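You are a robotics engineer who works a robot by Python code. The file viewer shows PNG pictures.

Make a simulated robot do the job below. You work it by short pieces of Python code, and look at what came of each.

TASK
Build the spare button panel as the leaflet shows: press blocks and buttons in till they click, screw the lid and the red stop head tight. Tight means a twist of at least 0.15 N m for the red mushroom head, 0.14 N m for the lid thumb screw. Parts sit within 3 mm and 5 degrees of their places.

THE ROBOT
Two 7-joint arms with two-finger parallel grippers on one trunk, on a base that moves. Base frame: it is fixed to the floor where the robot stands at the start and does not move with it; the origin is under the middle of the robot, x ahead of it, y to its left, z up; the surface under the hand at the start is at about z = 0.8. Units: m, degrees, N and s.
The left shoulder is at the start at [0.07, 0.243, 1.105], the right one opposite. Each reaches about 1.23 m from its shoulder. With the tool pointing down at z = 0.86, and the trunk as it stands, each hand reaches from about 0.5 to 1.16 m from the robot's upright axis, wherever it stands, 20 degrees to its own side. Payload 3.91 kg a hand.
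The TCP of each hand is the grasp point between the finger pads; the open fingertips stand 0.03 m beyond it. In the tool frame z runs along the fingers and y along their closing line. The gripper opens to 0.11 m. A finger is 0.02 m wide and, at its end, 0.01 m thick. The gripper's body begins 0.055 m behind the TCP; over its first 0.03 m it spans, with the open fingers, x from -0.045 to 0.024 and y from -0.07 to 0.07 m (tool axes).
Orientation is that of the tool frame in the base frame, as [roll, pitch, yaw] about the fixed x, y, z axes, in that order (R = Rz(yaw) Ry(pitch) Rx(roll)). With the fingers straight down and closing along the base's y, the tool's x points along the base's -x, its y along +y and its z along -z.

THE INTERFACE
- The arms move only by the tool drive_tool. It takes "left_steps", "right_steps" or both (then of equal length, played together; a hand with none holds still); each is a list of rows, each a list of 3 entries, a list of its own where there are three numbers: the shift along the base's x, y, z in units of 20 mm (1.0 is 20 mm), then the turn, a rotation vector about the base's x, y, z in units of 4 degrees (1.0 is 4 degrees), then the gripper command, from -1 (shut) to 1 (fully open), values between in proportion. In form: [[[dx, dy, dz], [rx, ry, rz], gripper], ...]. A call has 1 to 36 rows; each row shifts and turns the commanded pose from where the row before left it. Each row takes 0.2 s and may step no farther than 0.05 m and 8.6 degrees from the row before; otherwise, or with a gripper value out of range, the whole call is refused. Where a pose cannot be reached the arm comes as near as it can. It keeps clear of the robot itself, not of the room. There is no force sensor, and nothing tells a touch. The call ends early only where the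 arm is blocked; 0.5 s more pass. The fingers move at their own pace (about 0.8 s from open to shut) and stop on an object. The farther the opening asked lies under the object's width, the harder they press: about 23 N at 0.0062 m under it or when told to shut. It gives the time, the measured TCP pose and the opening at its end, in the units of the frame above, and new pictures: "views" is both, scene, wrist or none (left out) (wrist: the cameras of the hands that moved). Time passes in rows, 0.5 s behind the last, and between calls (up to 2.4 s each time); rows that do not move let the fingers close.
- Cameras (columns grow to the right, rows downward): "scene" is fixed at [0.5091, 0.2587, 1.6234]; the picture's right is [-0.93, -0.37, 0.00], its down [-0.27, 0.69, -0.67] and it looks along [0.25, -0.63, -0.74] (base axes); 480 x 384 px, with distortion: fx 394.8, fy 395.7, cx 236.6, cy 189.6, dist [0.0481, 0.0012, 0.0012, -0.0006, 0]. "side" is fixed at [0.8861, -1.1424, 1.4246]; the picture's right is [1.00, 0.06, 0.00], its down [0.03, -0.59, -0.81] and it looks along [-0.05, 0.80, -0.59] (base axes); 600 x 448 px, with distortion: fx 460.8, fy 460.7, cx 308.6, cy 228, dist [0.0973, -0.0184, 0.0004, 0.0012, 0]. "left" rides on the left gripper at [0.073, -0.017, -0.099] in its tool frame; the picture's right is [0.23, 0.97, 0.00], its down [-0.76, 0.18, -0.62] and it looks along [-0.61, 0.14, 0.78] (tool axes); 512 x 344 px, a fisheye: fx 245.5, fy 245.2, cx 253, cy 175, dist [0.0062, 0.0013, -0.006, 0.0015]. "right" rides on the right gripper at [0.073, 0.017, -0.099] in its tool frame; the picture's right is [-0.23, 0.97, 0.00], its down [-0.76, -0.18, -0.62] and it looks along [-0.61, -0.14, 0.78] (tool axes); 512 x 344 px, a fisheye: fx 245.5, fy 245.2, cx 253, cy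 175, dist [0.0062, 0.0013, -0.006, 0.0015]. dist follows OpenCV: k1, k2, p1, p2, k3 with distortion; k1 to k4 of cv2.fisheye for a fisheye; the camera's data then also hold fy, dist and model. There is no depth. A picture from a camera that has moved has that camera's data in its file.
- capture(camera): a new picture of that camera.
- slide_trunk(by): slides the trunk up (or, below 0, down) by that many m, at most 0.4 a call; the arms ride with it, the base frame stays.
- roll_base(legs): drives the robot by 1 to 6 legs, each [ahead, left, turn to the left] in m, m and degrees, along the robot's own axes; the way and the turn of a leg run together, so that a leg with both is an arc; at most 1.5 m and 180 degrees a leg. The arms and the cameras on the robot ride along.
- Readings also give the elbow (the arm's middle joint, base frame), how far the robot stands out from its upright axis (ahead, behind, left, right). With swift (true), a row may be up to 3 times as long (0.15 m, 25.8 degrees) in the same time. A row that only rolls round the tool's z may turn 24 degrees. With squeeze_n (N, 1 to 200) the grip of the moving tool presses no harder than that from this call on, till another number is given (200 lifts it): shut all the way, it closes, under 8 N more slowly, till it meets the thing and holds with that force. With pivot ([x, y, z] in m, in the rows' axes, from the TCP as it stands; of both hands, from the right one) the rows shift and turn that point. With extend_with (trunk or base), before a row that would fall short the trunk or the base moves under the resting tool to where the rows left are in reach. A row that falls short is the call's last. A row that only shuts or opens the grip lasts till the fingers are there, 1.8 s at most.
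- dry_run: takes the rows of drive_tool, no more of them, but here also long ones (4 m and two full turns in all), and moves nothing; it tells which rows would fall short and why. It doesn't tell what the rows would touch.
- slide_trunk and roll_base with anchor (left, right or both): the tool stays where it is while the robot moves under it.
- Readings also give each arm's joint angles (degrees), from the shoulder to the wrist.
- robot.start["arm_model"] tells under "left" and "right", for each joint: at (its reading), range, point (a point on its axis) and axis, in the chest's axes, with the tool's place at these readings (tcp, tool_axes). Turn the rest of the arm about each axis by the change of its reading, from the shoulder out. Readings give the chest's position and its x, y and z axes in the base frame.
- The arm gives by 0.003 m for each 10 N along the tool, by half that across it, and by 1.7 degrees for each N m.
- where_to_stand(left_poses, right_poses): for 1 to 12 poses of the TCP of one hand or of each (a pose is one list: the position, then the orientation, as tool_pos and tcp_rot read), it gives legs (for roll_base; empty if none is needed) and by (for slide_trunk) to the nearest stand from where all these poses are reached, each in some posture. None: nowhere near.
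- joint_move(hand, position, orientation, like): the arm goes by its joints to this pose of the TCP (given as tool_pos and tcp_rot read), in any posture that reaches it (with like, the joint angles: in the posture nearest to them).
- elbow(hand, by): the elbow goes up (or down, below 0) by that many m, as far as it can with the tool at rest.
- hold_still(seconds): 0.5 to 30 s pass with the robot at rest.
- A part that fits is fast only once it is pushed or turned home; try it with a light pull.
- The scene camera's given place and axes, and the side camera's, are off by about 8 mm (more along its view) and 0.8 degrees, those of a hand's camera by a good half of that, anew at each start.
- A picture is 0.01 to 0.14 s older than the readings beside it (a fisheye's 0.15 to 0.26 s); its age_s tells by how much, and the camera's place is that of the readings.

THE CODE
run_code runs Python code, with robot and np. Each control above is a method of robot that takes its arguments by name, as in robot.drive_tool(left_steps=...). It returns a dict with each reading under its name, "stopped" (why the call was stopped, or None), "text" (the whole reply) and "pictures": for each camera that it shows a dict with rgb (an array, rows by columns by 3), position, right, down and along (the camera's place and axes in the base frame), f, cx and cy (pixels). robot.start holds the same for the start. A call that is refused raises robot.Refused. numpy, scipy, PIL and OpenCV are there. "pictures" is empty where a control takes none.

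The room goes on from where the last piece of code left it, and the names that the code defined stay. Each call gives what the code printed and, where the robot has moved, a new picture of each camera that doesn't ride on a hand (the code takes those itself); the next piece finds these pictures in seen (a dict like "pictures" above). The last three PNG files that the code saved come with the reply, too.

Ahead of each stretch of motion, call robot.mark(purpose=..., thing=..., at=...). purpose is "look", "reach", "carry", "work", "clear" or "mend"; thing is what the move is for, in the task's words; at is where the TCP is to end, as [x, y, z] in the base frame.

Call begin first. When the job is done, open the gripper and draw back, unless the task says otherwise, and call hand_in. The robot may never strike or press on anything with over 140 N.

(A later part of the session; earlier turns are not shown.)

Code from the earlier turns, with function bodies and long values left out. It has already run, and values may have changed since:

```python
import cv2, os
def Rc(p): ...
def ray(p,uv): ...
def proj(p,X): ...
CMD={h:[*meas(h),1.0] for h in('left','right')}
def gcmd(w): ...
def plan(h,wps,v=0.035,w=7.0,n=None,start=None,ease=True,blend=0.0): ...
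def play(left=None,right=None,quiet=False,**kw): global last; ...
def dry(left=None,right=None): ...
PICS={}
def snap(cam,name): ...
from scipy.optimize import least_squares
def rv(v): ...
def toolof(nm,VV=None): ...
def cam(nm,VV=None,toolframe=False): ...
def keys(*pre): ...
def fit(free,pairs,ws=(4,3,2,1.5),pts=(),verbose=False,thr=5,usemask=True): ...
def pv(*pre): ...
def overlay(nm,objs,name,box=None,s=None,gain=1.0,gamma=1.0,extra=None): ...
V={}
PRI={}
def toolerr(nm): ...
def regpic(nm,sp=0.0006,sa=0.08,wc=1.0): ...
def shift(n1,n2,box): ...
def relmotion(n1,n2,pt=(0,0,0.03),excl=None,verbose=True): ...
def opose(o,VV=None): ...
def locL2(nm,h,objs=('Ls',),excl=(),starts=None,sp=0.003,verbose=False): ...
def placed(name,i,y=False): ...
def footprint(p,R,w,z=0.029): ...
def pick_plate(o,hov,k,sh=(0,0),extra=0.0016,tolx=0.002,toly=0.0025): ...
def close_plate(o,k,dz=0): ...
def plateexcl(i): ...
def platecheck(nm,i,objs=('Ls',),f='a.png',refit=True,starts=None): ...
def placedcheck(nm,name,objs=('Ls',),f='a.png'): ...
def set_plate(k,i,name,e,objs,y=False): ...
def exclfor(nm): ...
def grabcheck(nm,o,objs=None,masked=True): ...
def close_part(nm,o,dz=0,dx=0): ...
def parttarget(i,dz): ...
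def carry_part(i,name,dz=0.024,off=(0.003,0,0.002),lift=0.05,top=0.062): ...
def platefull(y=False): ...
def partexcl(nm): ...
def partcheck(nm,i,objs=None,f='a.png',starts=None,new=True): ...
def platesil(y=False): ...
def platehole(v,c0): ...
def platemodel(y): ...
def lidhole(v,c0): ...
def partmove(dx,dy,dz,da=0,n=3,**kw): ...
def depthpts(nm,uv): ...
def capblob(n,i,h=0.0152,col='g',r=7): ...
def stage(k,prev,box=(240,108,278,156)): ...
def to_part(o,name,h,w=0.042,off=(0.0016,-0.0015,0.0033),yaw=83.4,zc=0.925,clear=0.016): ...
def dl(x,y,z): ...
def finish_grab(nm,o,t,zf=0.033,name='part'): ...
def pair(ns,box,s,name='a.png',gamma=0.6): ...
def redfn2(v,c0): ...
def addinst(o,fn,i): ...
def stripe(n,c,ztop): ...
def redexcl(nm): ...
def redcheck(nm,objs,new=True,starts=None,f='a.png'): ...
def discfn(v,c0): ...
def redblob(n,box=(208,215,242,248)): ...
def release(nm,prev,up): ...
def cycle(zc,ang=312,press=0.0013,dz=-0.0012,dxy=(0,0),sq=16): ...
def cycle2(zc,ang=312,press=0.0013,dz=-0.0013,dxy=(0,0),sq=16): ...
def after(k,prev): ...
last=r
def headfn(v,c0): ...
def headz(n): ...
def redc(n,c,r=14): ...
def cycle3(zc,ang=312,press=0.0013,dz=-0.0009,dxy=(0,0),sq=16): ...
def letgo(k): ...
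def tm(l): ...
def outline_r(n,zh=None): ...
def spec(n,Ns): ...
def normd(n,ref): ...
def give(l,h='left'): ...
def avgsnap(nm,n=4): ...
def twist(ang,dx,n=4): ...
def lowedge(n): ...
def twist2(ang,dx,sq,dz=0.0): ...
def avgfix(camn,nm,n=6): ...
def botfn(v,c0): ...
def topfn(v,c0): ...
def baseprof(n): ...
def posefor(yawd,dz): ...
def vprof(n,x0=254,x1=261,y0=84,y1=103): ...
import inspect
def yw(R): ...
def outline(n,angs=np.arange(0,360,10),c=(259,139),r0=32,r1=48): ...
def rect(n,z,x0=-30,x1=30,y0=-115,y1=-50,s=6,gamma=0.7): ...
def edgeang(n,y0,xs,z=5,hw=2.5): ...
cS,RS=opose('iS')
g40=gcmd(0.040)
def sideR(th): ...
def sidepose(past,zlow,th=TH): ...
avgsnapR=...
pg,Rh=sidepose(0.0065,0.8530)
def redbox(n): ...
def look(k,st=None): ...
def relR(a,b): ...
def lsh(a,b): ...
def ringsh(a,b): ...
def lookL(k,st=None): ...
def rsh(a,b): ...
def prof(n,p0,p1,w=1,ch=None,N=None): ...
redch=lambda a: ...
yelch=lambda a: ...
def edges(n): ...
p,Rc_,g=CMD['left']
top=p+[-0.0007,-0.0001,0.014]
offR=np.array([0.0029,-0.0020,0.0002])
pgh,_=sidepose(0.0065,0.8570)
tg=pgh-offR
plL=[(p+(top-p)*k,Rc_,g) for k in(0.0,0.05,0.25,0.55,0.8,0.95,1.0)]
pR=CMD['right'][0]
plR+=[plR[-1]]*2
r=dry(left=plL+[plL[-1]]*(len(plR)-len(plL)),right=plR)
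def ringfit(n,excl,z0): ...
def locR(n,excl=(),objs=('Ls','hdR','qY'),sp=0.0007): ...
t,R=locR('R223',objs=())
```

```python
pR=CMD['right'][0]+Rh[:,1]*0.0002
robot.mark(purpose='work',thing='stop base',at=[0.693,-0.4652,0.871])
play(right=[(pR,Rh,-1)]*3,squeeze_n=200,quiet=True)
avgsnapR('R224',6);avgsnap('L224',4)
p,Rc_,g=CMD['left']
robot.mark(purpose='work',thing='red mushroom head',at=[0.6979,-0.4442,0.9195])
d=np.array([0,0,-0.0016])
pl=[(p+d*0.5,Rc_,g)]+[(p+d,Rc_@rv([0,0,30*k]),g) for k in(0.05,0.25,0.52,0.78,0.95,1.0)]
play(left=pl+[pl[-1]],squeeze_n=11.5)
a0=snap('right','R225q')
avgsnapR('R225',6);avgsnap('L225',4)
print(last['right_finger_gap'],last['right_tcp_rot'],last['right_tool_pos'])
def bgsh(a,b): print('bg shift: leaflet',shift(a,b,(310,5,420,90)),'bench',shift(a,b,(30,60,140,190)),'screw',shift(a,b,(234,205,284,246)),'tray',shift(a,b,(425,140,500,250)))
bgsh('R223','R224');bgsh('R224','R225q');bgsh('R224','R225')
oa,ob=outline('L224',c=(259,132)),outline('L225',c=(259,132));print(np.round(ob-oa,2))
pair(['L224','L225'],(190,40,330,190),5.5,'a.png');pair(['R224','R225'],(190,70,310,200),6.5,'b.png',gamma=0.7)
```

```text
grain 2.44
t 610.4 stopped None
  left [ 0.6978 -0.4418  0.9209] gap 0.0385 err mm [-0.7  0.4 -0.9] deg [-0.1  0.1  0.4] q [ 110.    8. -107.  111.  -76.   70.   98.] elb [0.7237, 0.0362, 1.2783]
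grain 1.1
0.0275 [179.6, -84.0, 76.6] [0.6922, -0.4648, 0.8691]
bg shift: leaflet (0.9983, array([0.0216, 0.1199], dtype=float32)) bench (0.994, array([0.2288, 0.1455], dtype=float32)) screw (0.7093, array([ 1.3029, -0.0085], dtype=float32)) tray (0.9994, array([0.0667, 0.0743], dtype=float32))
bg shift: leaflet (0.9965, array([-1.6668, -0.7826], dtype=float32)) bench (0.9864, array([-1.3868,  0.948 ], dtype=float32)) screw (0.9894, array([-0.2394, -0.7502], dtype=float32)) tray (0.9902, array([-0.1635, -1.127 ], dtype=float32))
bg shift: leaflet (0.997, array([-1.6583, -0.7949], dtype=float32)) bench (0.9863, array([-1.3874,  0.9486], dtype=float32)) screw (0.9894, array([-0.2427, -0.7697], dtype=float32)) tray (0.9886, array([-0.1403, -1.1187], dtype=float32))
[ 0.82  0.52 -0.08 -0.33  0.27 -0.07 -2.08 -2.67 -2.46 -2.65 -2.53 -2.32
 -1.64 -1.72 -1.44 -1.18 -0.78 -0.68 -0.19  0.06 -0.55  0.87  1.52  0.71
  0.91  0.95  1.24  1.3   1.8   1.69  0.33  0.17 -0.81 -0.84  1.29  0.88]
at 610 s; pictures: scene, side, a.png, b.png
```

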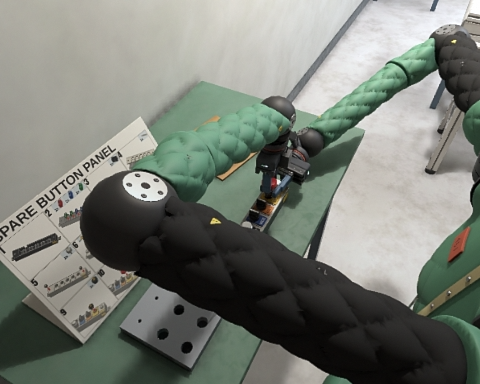

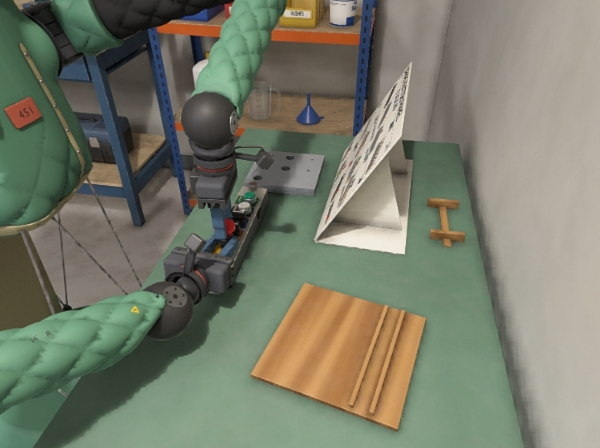

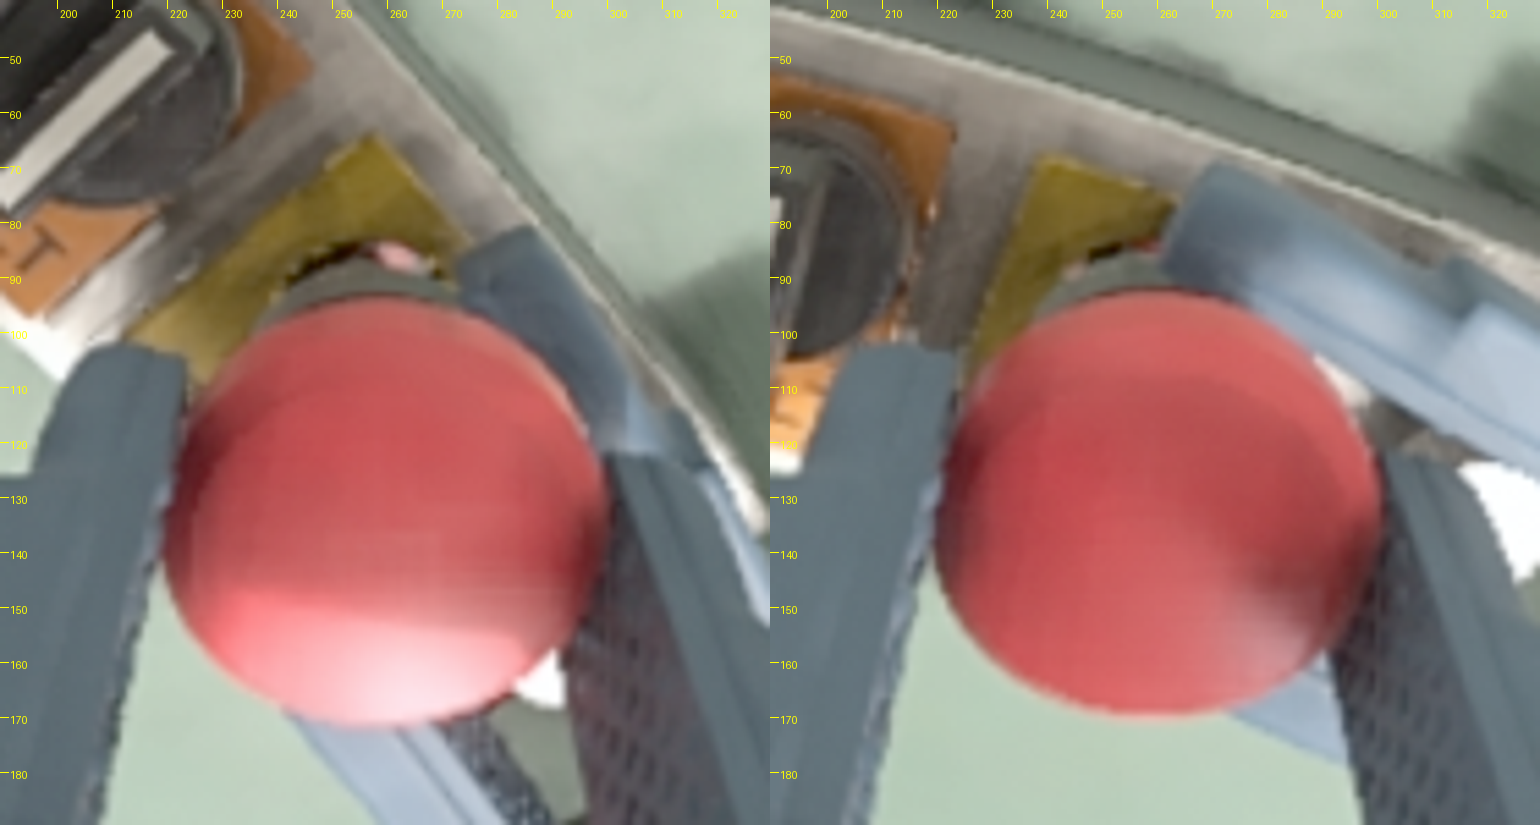

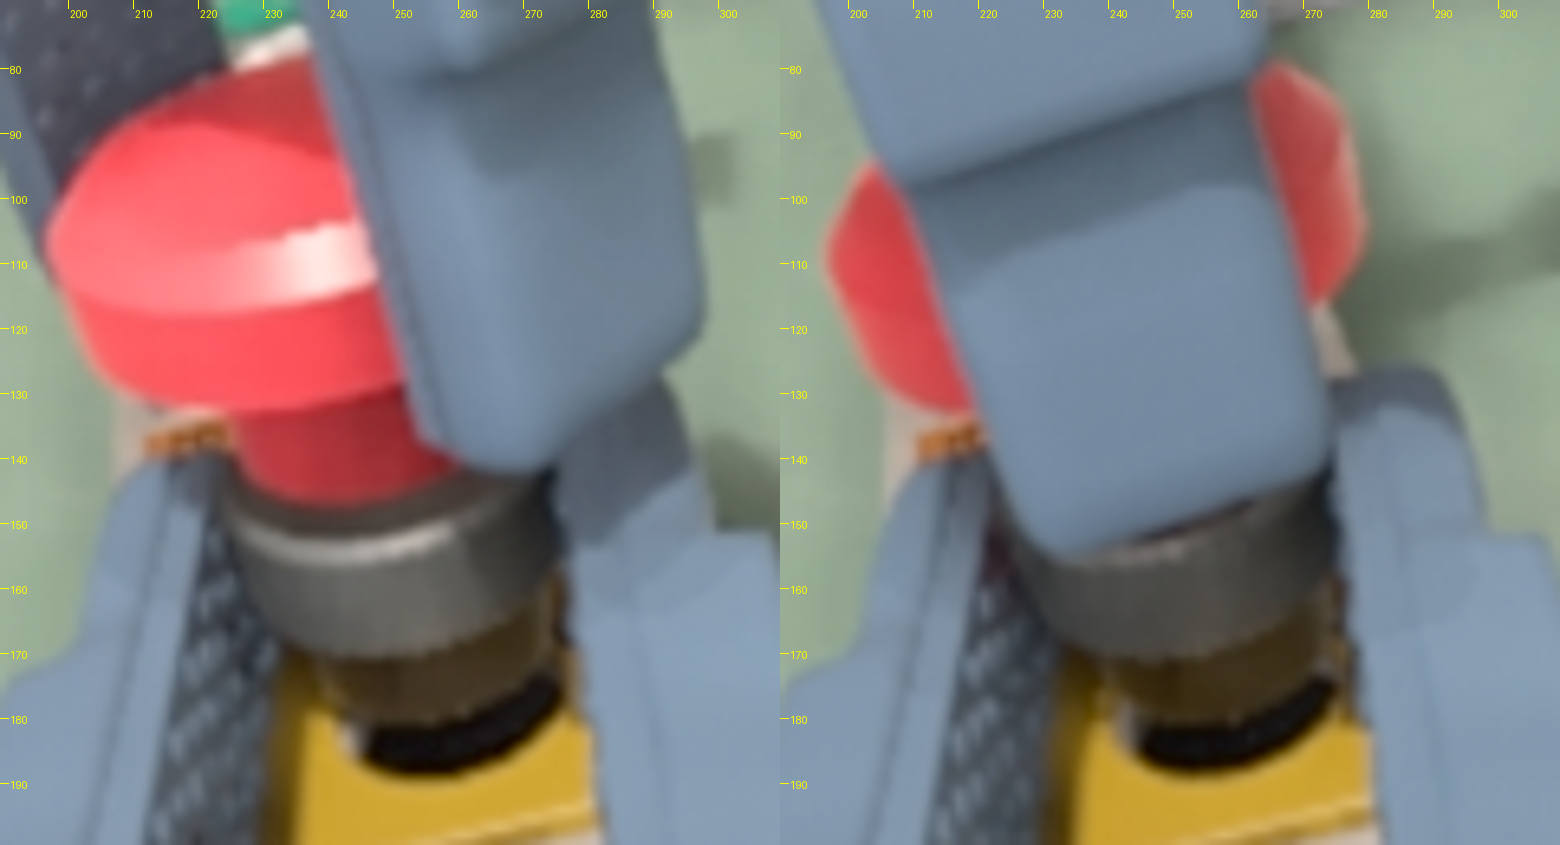

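```python
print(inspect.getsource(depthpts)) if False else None
def rotR(a,b,pivot=(0,0,0)):
    g=[cv2.cvtColor(np.clip(255*(PICS[n].get('f32',PICS[n]['rgb'])/255.)**0.7,0,255).astype(np.uint8),cv2.COLOR_RGB2GRAY) for n in(a,b)]
    m=np.zeros(g[0].shape,np.uint8)
    for x0,y0,x1,y1 in((310,8,470,110),(25,40,135,200),(420,130,500,215),(232,203,284,246),(236,186,280,203)): m[y0:y1,x0:x1]=1
    f=cv2.goodFeaturesToTrack(g[0],250,0.01,5,mask=m,blockSize=5)
    f2,st,_=cv2.calcOpticalFlowPyrLK(g[0],g[1],f,None,winSize=(13,13),maxLevel=2,criteria=(3,40,0.001));fb,_,_=cv2.calcOpticalFlowPyrLK(g[1],g[0],f2,None,winSize=(13,13),maxLevel=2,criteria=(3,40,0.001))
    ok=(st[:,0]==1)&(np.linalg.norm(fb-f,axis=2)[:,0]<0.15);u=f[ok,0];u2=f2[ok,0]
    c=cam(a);t,R=toolof(a);X=[]
    for x,y in u:
        d=ray(c,[x,y]);d=np.ravel(d);d=d/np.linalg.norm(d)
        if x<140: r=1.6
        elif x<300: r=((0.8625 if y>203 else 0.8497)-c['position'][2])/d[2]
        else: r=min(0.45,(0.81-c['position'][2])/d[2]) if d[2]<0 else 0.45
        X.append(c['position']+r*d)
    X=np.array(X);P0=t+R@np.array(pivot);base=proj(c,X)-u
    def res(x):
        Q=rv(x[3:]);cc=dict(c);M=Q@Rc(c);cc.update(position=P0+x[:3]*1e-3+Q@(c['position']-P0),right=M[:,0],down=M[:,1],along=M[:,2])
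        return np.r_[(proj(cc,X)-base-u2).ravel(),x[:3]*0.05]
    s=least_squares(res,np.zeros(6),loss='cauchy',f_scale=0.15)
    print(a,b,'TCP shift in tool mm',np.round(s.x[:3]@R,2),'turn (base) deg',np.round(s.x[3:],3),'n',ok.sum(),'med',round(np.median(np.abs(s.fun)),3));return s.x
rotR('R223','R224');rotR('R224','R225');rotR('R214','R216');rotR('R214','R215')
print(PICS['L224']['tR'],yw(PICS['L224']['tR'])-yw(PICS['L224']['cmd'][1]),yw(PICS['L225']['tR'])-yw(PICS['L225']['cmd'][1]))
```

```text
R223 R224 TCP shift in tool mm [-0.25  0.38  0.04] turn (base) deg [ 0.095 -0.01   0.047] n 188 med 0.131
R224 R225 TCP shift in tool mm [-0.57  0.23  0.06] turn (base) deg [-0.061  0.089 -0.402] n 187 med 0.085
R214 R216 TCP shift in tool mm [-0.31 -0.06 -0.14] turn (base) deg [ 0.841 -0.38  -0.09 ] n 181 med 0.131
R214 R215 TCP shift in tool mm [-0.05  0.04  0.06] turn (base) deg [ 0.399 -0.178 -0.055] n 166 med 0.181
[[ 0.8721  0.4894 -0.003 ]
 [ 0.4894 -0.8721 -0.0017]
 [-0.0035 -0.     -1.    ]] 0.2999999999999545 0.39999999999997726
at 610 s; pictures: none, as the robot has not moved
```

```python
p,Rc_,g=CMD['left']
robot.mark(purpose='work',thing='red mushroom head',at=[0.6979,-0.4442,0.9195])
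pl=[(p,Rc_@rv([0,0,54*k]),g) for k in(0.04,0.18,0.42,0.66,0.86,0.97,1.0)]
play(left=pl+[pl[-1]]*2,squeeze_n=13.5)
avgsnapR('R226',6);avgsnap('L226',4)
print(last['right_finger_gap'],last['right_tcp_rot'],last['right_tool_pos'])
rotR('R224','R226');rotR('R225','R226')
oa,ob=outline('L225',c=(259,132)),outline('L226',c=(259,132));print(np.round(ob-oa,2))
pair(['L225','L226'],(190,40,330,190),5.5,'a.png');pair(['R224','R226'],(190,70,310,200),6.5,'b.png',gamma=0.7)
```

```text
t 612.3 stopped None
  left [ 0.6981 -0.4421  0.9206] gap 0.0384 err mm [-0.4  0.1 -1.2] deg [0.1 0.1 0.3] q [ 106.    8. -104.  111.  -79.   74.   45.] elb [0.7318, 0.0454, 1.2413]
grain 4.79
0.0275 [-179.9, -84.0, 75.9] [0.6924, -0.4652, 0.8691]
R224 R226 TCP shift in tool mm [-0.48  0.18  0.24] turn (base) deg [-0.039  0.124 -0.444] n 172 med 0.145
R225 R226 TCP shift in tool mm [ 0.07 -0.    0.05] turn (base) deg [ 0.027  0.037 -0.038] n 197 med 0.109
[ 2.06  0.94  0.99 -0.33 -0.52 -1.35 -1.2  -0.99 -0.83 -0.38 -0.77 -0.69
 -0.74 -0.62 -2.25  4.56  1.67  0.78  0.89  0.38  0.49 -0.29  0.18  1.01
  1.27  0.94  0.8   0.43 -0.11 -0.35  0.1   0.45  1.48  2.61  1.34  0.83]
at 612 s; pictures: scene, side, a.png, b.png
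```

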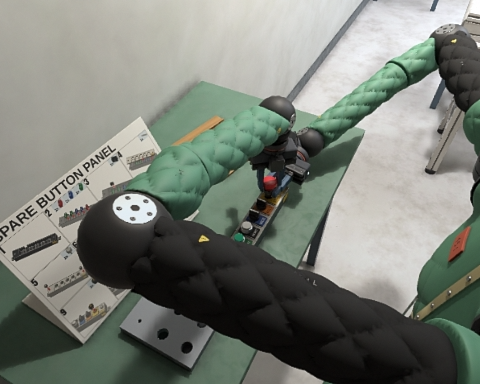

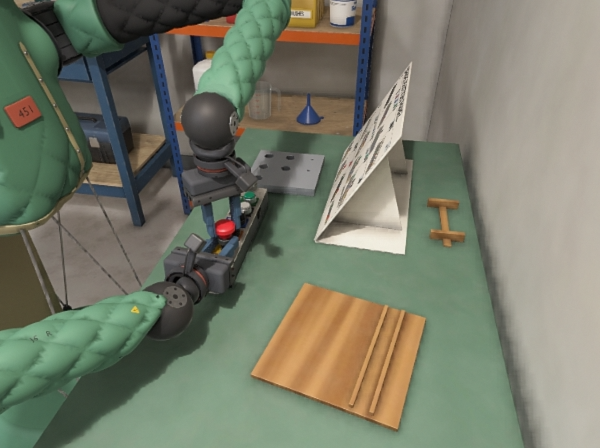

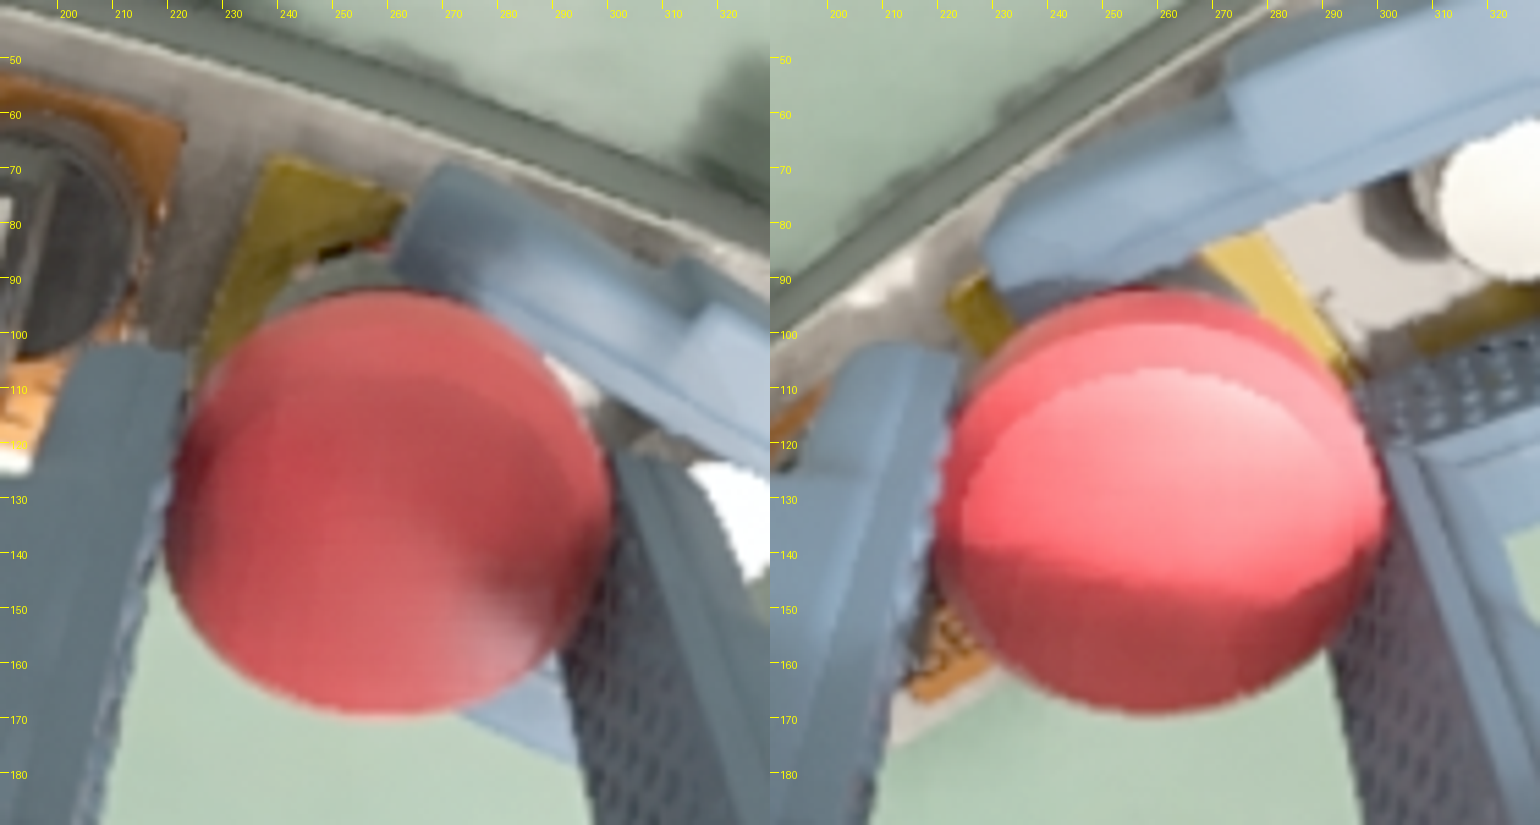

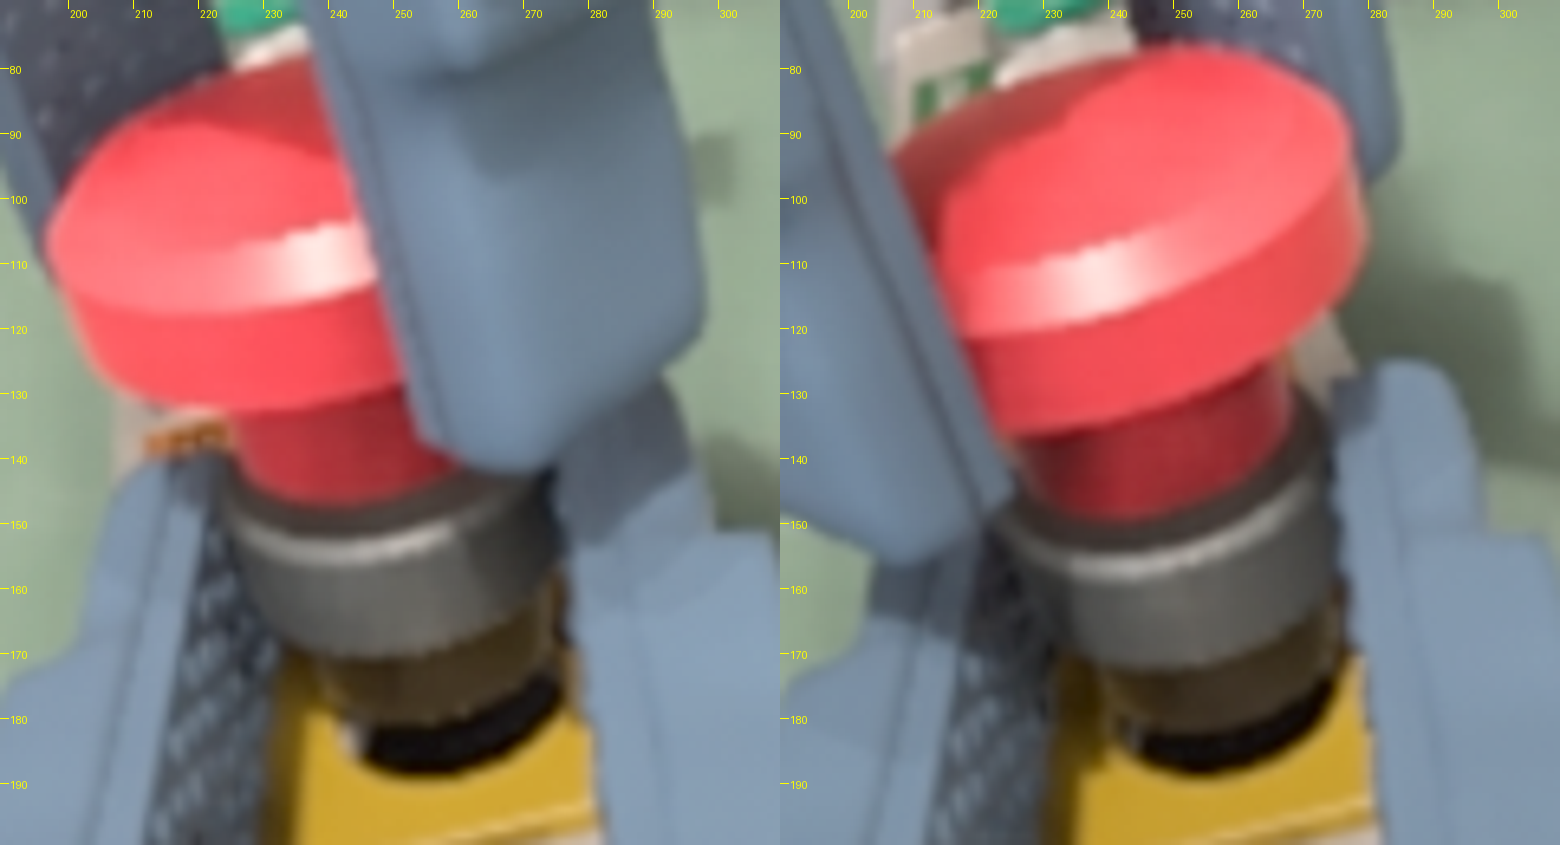

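```python
p,Rc_,g=CMD['left']
robot.mark(purpose='mend',thing='stop base with red head',at=[0.6979,-0.4442,0.9195])
play(left=[(p,Rc_,g)],squeeze_n=200,quiet=True)
pR=CMD['right'][0]
play(right=[(pR,Rh,g40)]*2,squeeze_n=200)
avgsnapR('R227',6);avgsnap('L227',4);avgfix('side','sd227',4)
rotR('R226','R227');rotR('R223','R227')
relmotion('L226','L227',excl=[(170,20,400,260)])
t2,R2=locL2('L227','left',objs=['Ls','qO','i4d','hdR'],excl=[(215,0,400,260)],starts=[(0,-0.002,0),(0,-0.002,-0.0015),(0,0,0),(-0.001,-0.001,-0.001)])
pair(['R223','R227'],(190,70,310,250),5.5,'b.png',gamma=0.7)
V['iR.x']=0.006;V['iR.y']=-0.0862;V['iR.z']=0.0184+0.0165
overlay('L227',['Ls','qY','hdR','iR','qO','i4d'],'a.png',(120,0,400,240),4.2,gamma=0.8)
```

```text
t 613.6 stopped None
  left [ 0.6979 -0.4427  0.9202] gap 0.0383 err mm [-0.6 -0.5 -1.6] deg [ 0.3  0.2 -0.1] q [ 106.    8. -103.  111.  -79.   74.   44.] elb [0.7336, 0.044, 1.2407]
grain 1.24
R226 R227 TCP shift in tool mm [ 0.59 -0.4   0.2 ] turn (base) deg [ 0.063 -0.017  0.483] n 164 med 0.101
R223 R227 TCP shift in tool mm [-0.03  0.12  0.22] turn (base) deg [0.118 0.105 0.079] n 187 med 0.091
rel L226 L227 mm [-1.89 -0.86 -0.78] deg [-0.11 -0.52 -0.7 ] n 30 med 0.319
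[(32, 37, [697.2, -442.2, 920.5]), (32, 37, [697.2, -442.2, 920.5]), (32, 37, [697.2, -442.2, 920.5])]
L227 tool [ 0.6972 -0.4422  0.9205] minus cmd mm [-1.3 -0.  -1.3] deg [ 0.31  0.2  -0.03] | reading-cam [ 0.7 -0.5 -0.3]
at 614 s; pictures: scene, side, b.png, a.png
```

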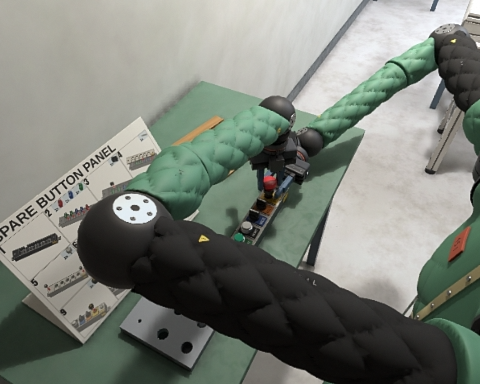

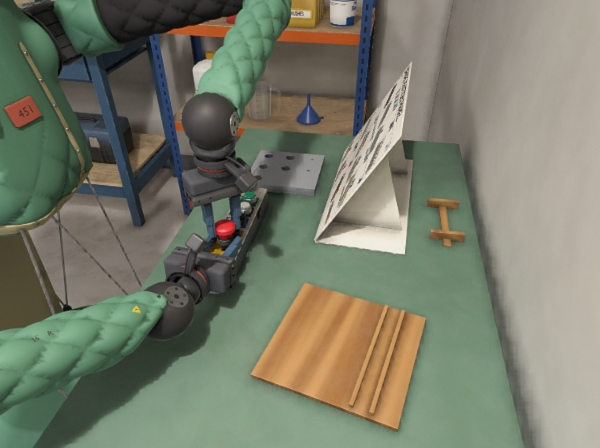

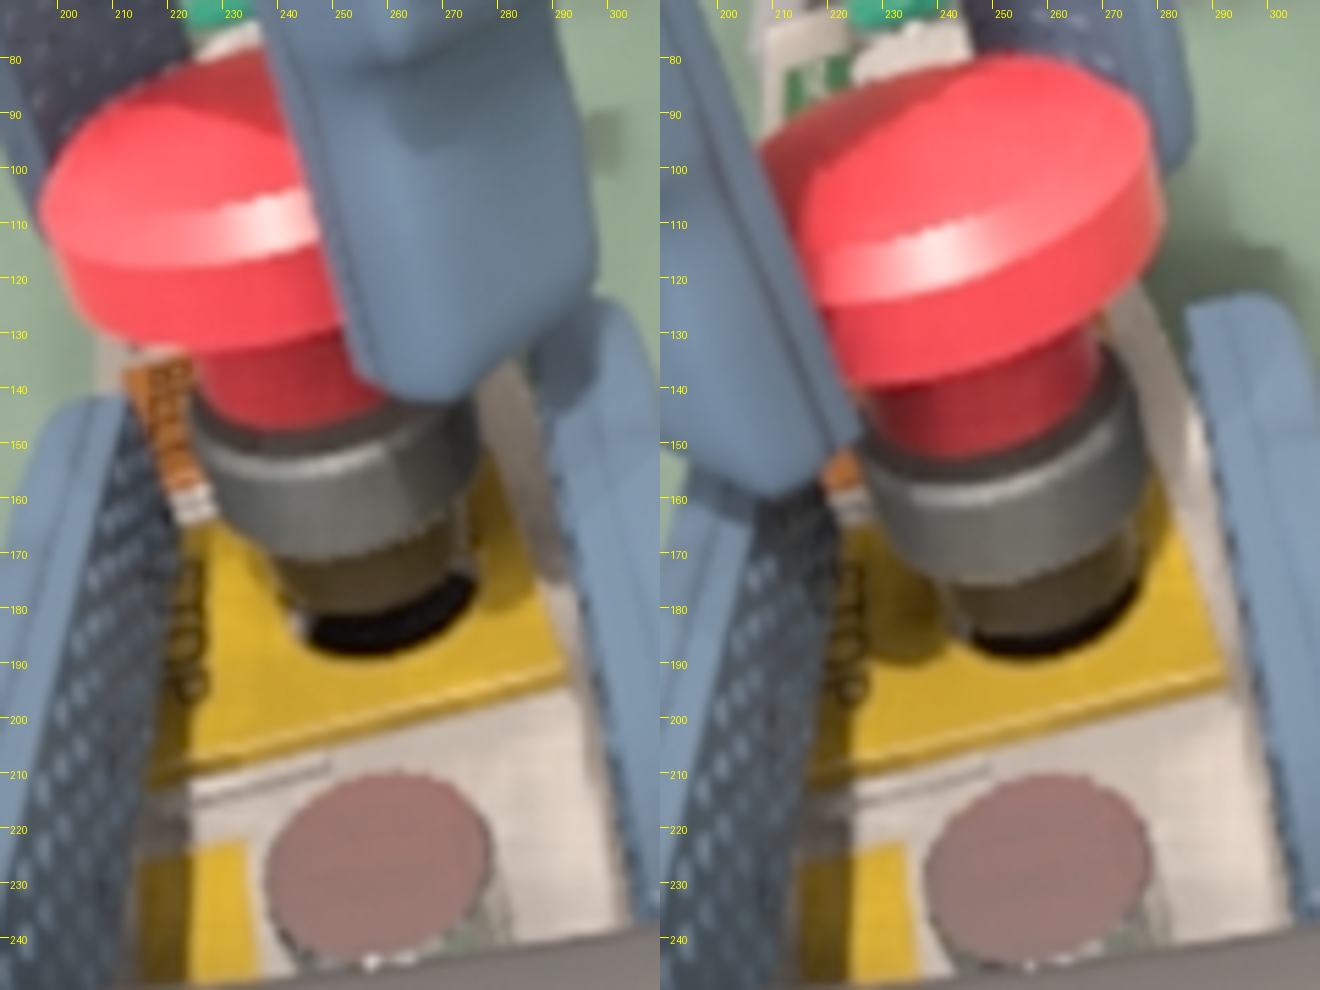

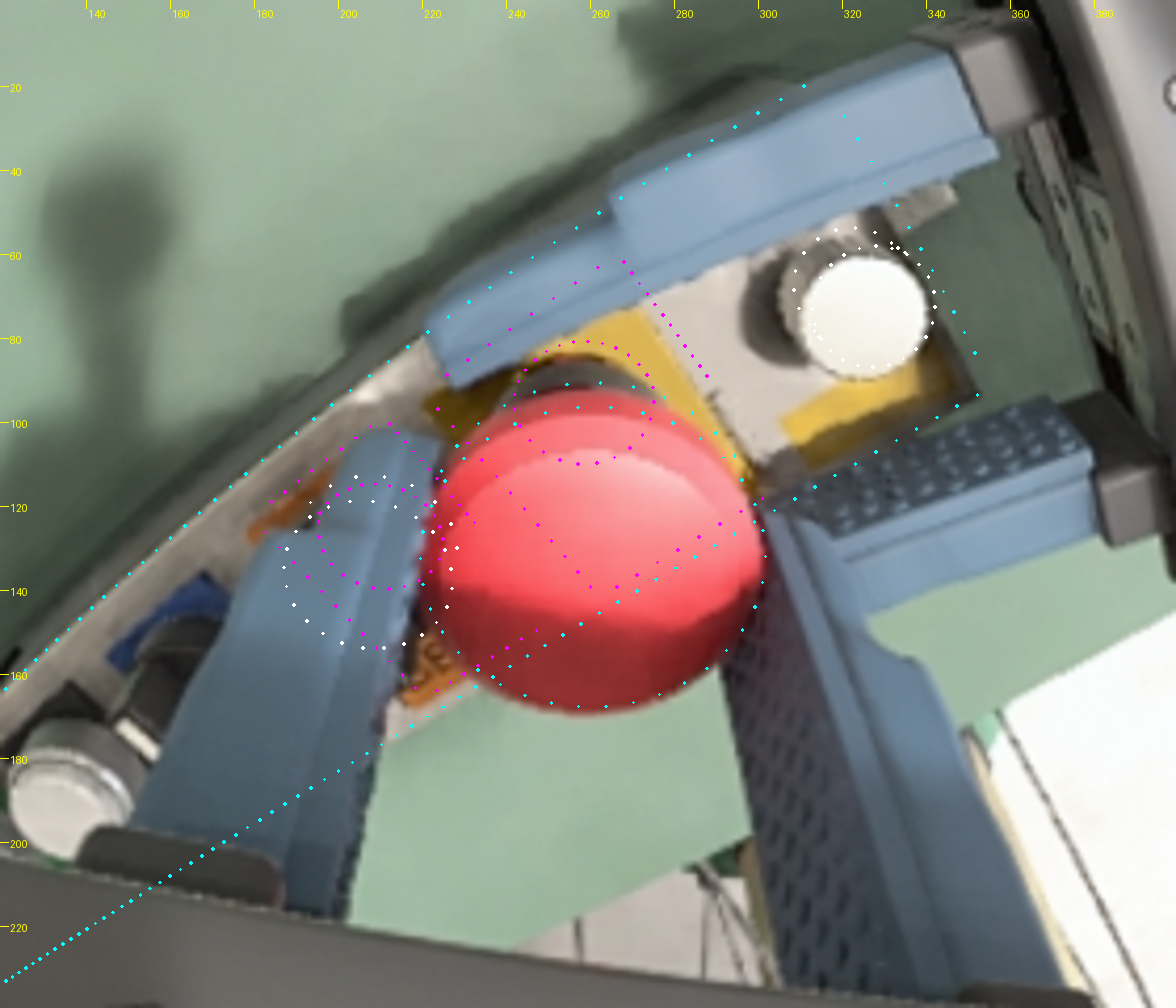

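```python
ex=[(218,5,400,72),(218,60,262,95),(218,84,304,172),(290,90,400,200),(130,98,225,220)]
t2,R2=locL2('L227','left',objs=['Ls','hdR','qY'],excl=[(218,5,305,68),(218,60,262,95),(218,82,304,172),(300,5,400,50),(290,108,400,260),(120,98,225,260)],starts=[(0,dy,dz) for dy in(-0.001,-0.002,-0.003) for dz in(0,-0.0015)],verbose=True)
# right hand pose from screw, plate and hole
t,R=locR('R227',excl=[(190,0,300,183)],objs=('hdR','qY'),sp=0.001)
print(np.round(t,4))
for n in('R227','L227'): PICS[n]['excl']=[]
PICS['R227']['excl']=[(150,60,226,165)]
for k,v in(('iR.x',0.006),('iR.y',-0.0878),('iR.z',0.0184+0.0165)): V[k]=v;PRI[k]=(v,0.003)
fit(['iR.x','iR.y','iR.z'],[('R227','iR'),('L227','iR')],ws=(4,3,2,1.5,1.5),thr=2,usemask=False);pv('iR')
for k,v in(('iSd.x',V['iR.x']),('iSd.y',V['iR.y']),('iSd.z',V['iR.z']-0.0134)): V[k]=v;PRI[k]=(v,0.003)
PICS['R227']['excl']=[(150,60,226,165),(222,118,272,153)]
fit(['iSd.x','iSd.y'],[('R227','iSd')],ws=(3,2,1.5),thr=2,usemask=False);pv('iSd')
print('head foot in left tool',np.round((opose('iR')[0]-t2)@R2*1e3,2))
overlay('R227',['Ls','qY','hdR','iSd','iR'],'b.png',(185,60,335,260),5.5,gamma=0.8)
overlay('L227',['Ls','qY','hdR','iR','iSd'],'a.png',(120,0,400,240),4.2,gamma=0.8)
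```

```text
[(45, 74, [697.2, -444.4, 919.9]), (45, 74, [697.2, -444.4, 919.9]), (45, 74, [697.2, -444.4, 919.9]), (45, 74, [697.2, -444.4, 919.9]), (45, 74, [697.2, -444.4, 919.9]), (45, 74, [697.1, -444.5, 919.6])]
L227 tool [ 0.6972 -0.4444  0.9199] minus cmd mm [-1.3 -2.2 -1.9] deg [0.32 0.21 0.06] | reading-cam [0.7 1.7 0.3]
R227 tool [ 0.6925 -0.4656  0.871 ] minus cmd mm [ 2.5 -1.8  1.1] deg [0.05 0.11 0.18] | reading-cam [ 0.1  0.8 -1.5]
[ 0.6925 -0.4656  0.871 ]
iR x=5.71(0.05) y=-87.41(0.06) z=33.87(0.08) c=0.00(0.00)
iSd x=5.50(0.11) y=-87.70(0.12) z=20.47(0.09) c=0.00(0.00)
head foot in left tool [ 1.17  0.22 41.25]
at 614 s; pictures: b.png, a.png
```

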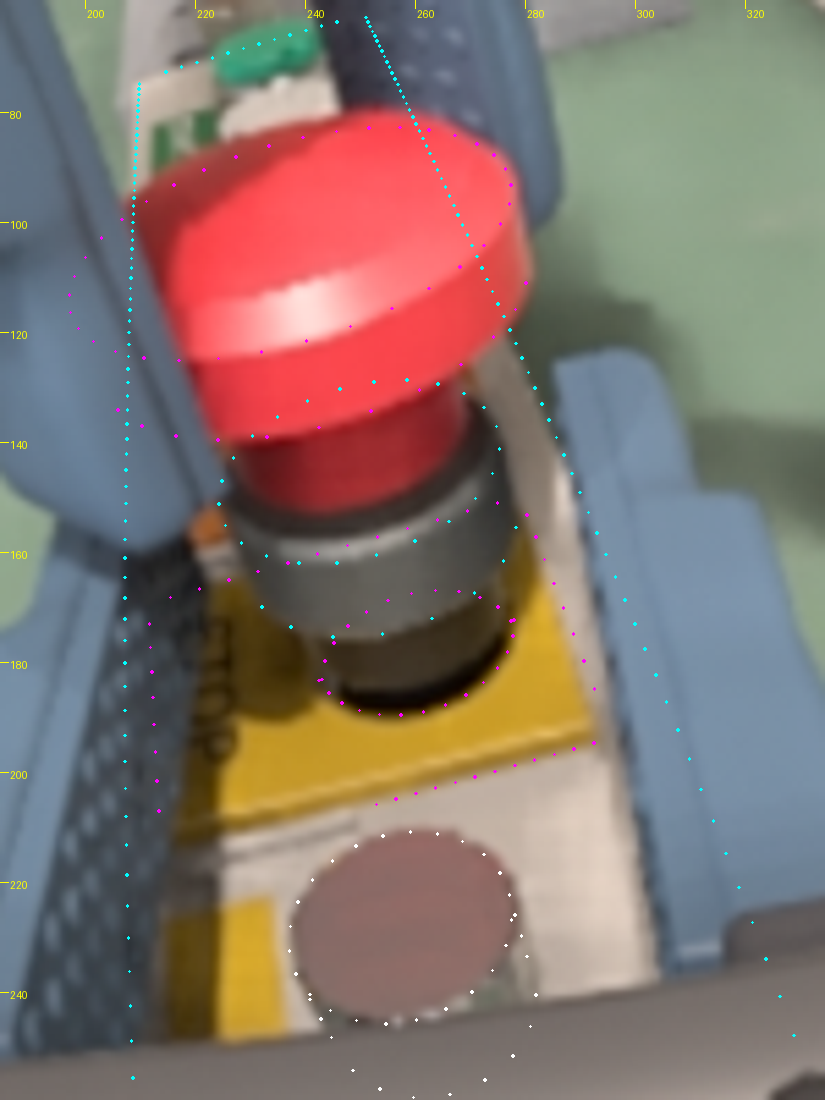

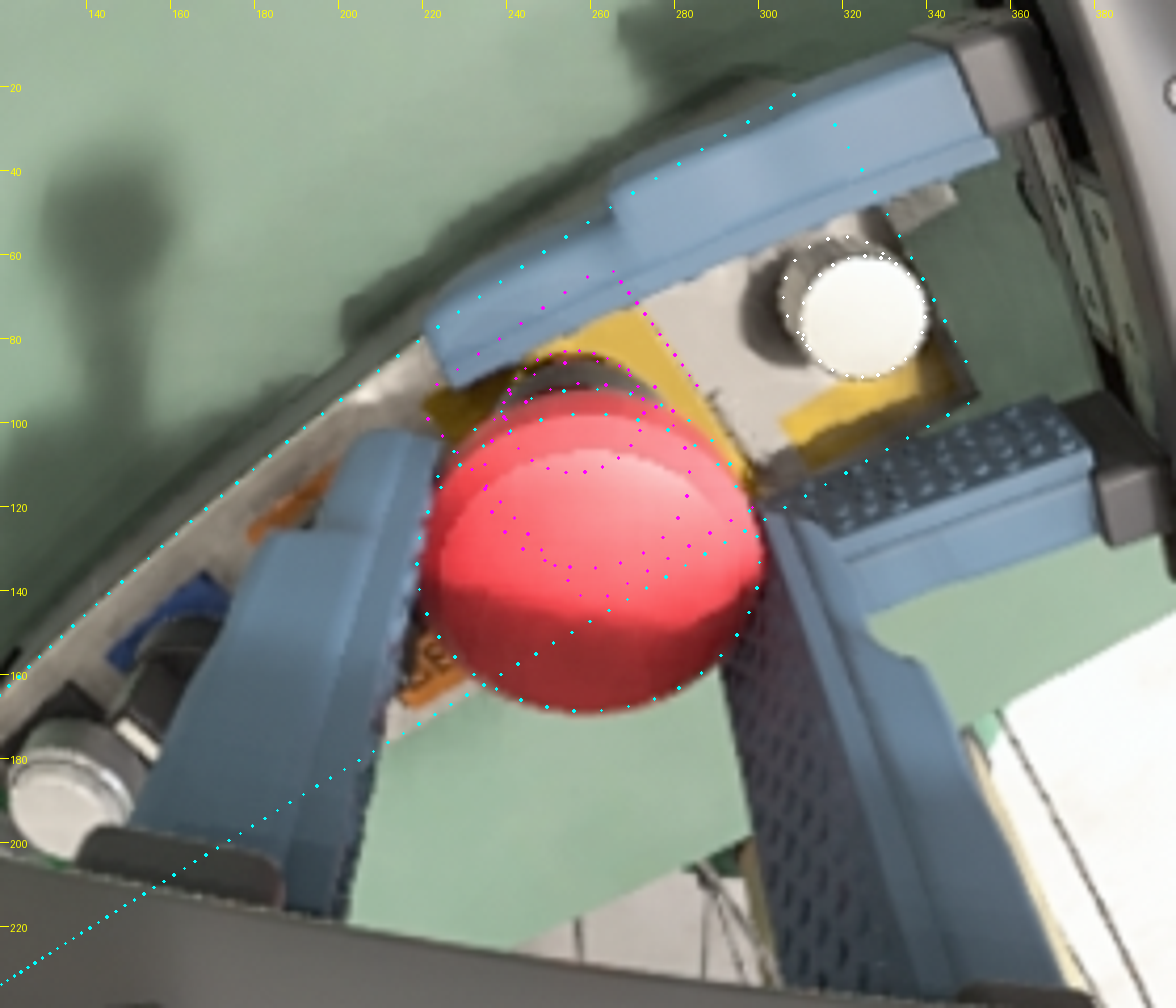

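```python
p,Rc_,g=CMD['left'];tgL=p+[0.0002,0.0013,-0.0164]
pR=CMD['right'][0];tgR=np.array([0.6904,-0.4635,0.8652]);g70=gcmd(0.070);print(pR,tgR)
robot.mark(purpose='mend',thing='stop base with red head',at=[0.6976,-0.4431,0.9044])
kz=[0,0,0.03,0.1,0.2,0.31,0.43,0.58,0.76,0.92,1.0];kx=[0.3,0.7,1,1,1,1,1,1,1,1,1]
plL=[(p+(tgL-p)*np.array([a,a,b]),Rc_,g) for a,b in zip(kx,kz)];plL+=[plL[-1]]*2
plR=[(pR+(tgR-pR)*k,Rh,g70) for k in(0.1,0.4,0.75,1.0)]
r=dry(left=plL,right=plR+[plR[-1]]*(len(plL)-4))
if 'every row is in reach' in r['text']:
    play(left=plL,right=plR)
    avgsnapR('R228',6);avgsnap('L228',4);avgfix('side','sd228',4)
    for k,v in(('iR.x',0.006),('iR.y',-0.0862),('iR.z',0.0184),('iSd.x',0.006),('iSd.y',-0.0862),('iSd.z',0.005)): V[k]=v;PRI[k]=(v,0.002)
    t,R=locR('R228',excl=[(150,0,300,188)],objs=('hdR','qY','Ls'),sp=0.001)
    print('ring foot in tool',np.round((cS-t)@R*1e3,2),'finger low corner z %.4f'%((t+R@[-0.01,0,0.03])[2]))
    overlay('R228',['Ls','qY','hdR','iSd','iR'],'b.png',(165,60,345,260),5.5,gamma=0.8)
    oa,ob=outline('L227',c=(259,132)),outline('L228',c=(259,132));print(np.round(ob-oa,2))
    pair(['L227','L228'],(190,40,330,190),5.5,'a.png')
```

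```text
[ 0.69   -0.4638  0.8699] [ 0.6904 -0.4635  0.8652]
every row is in reach
t 616.8 stopped None
  left [ 0.6989 -0.441   0.9044] gap 0.0383 err mm [ 0.2 -0.1 -1. ] deg [ 0.3  0.2 -0.1] q [ 105.    8. -104.  111.  -80.   74.   45.] elb [0.7347, 0.0415, 1.2351]
grain 1.17
R228 tool [ 0.6935 -0.4665  0.8665] minus cmd mm [ 3.1 -3.   1.3] deg [0.1  0.07 0.13] | reading-cam [ 0.4  1.3 -2.3]
ring foot in tool [-14.33  -0.86  24.45] finger low corner z 0.8535
[-0.01 -0.07  0.45  0.02  0.89  2.    1.87  0.08  0.1   0.09 -0.02  0.01
 -0.55 -1.68 -0.19 -5.28 -0.05  0.28  0.01 -0.03 -0.    0.09 -2.9  -0.29
  0.   -0.27 -0.13  0.06  0.51 -0.05 -0.03 -0.22 -0.2  -0.19 -2.26  0.04]
at 617 s; pictures: scene, side, b.png, a.png
```

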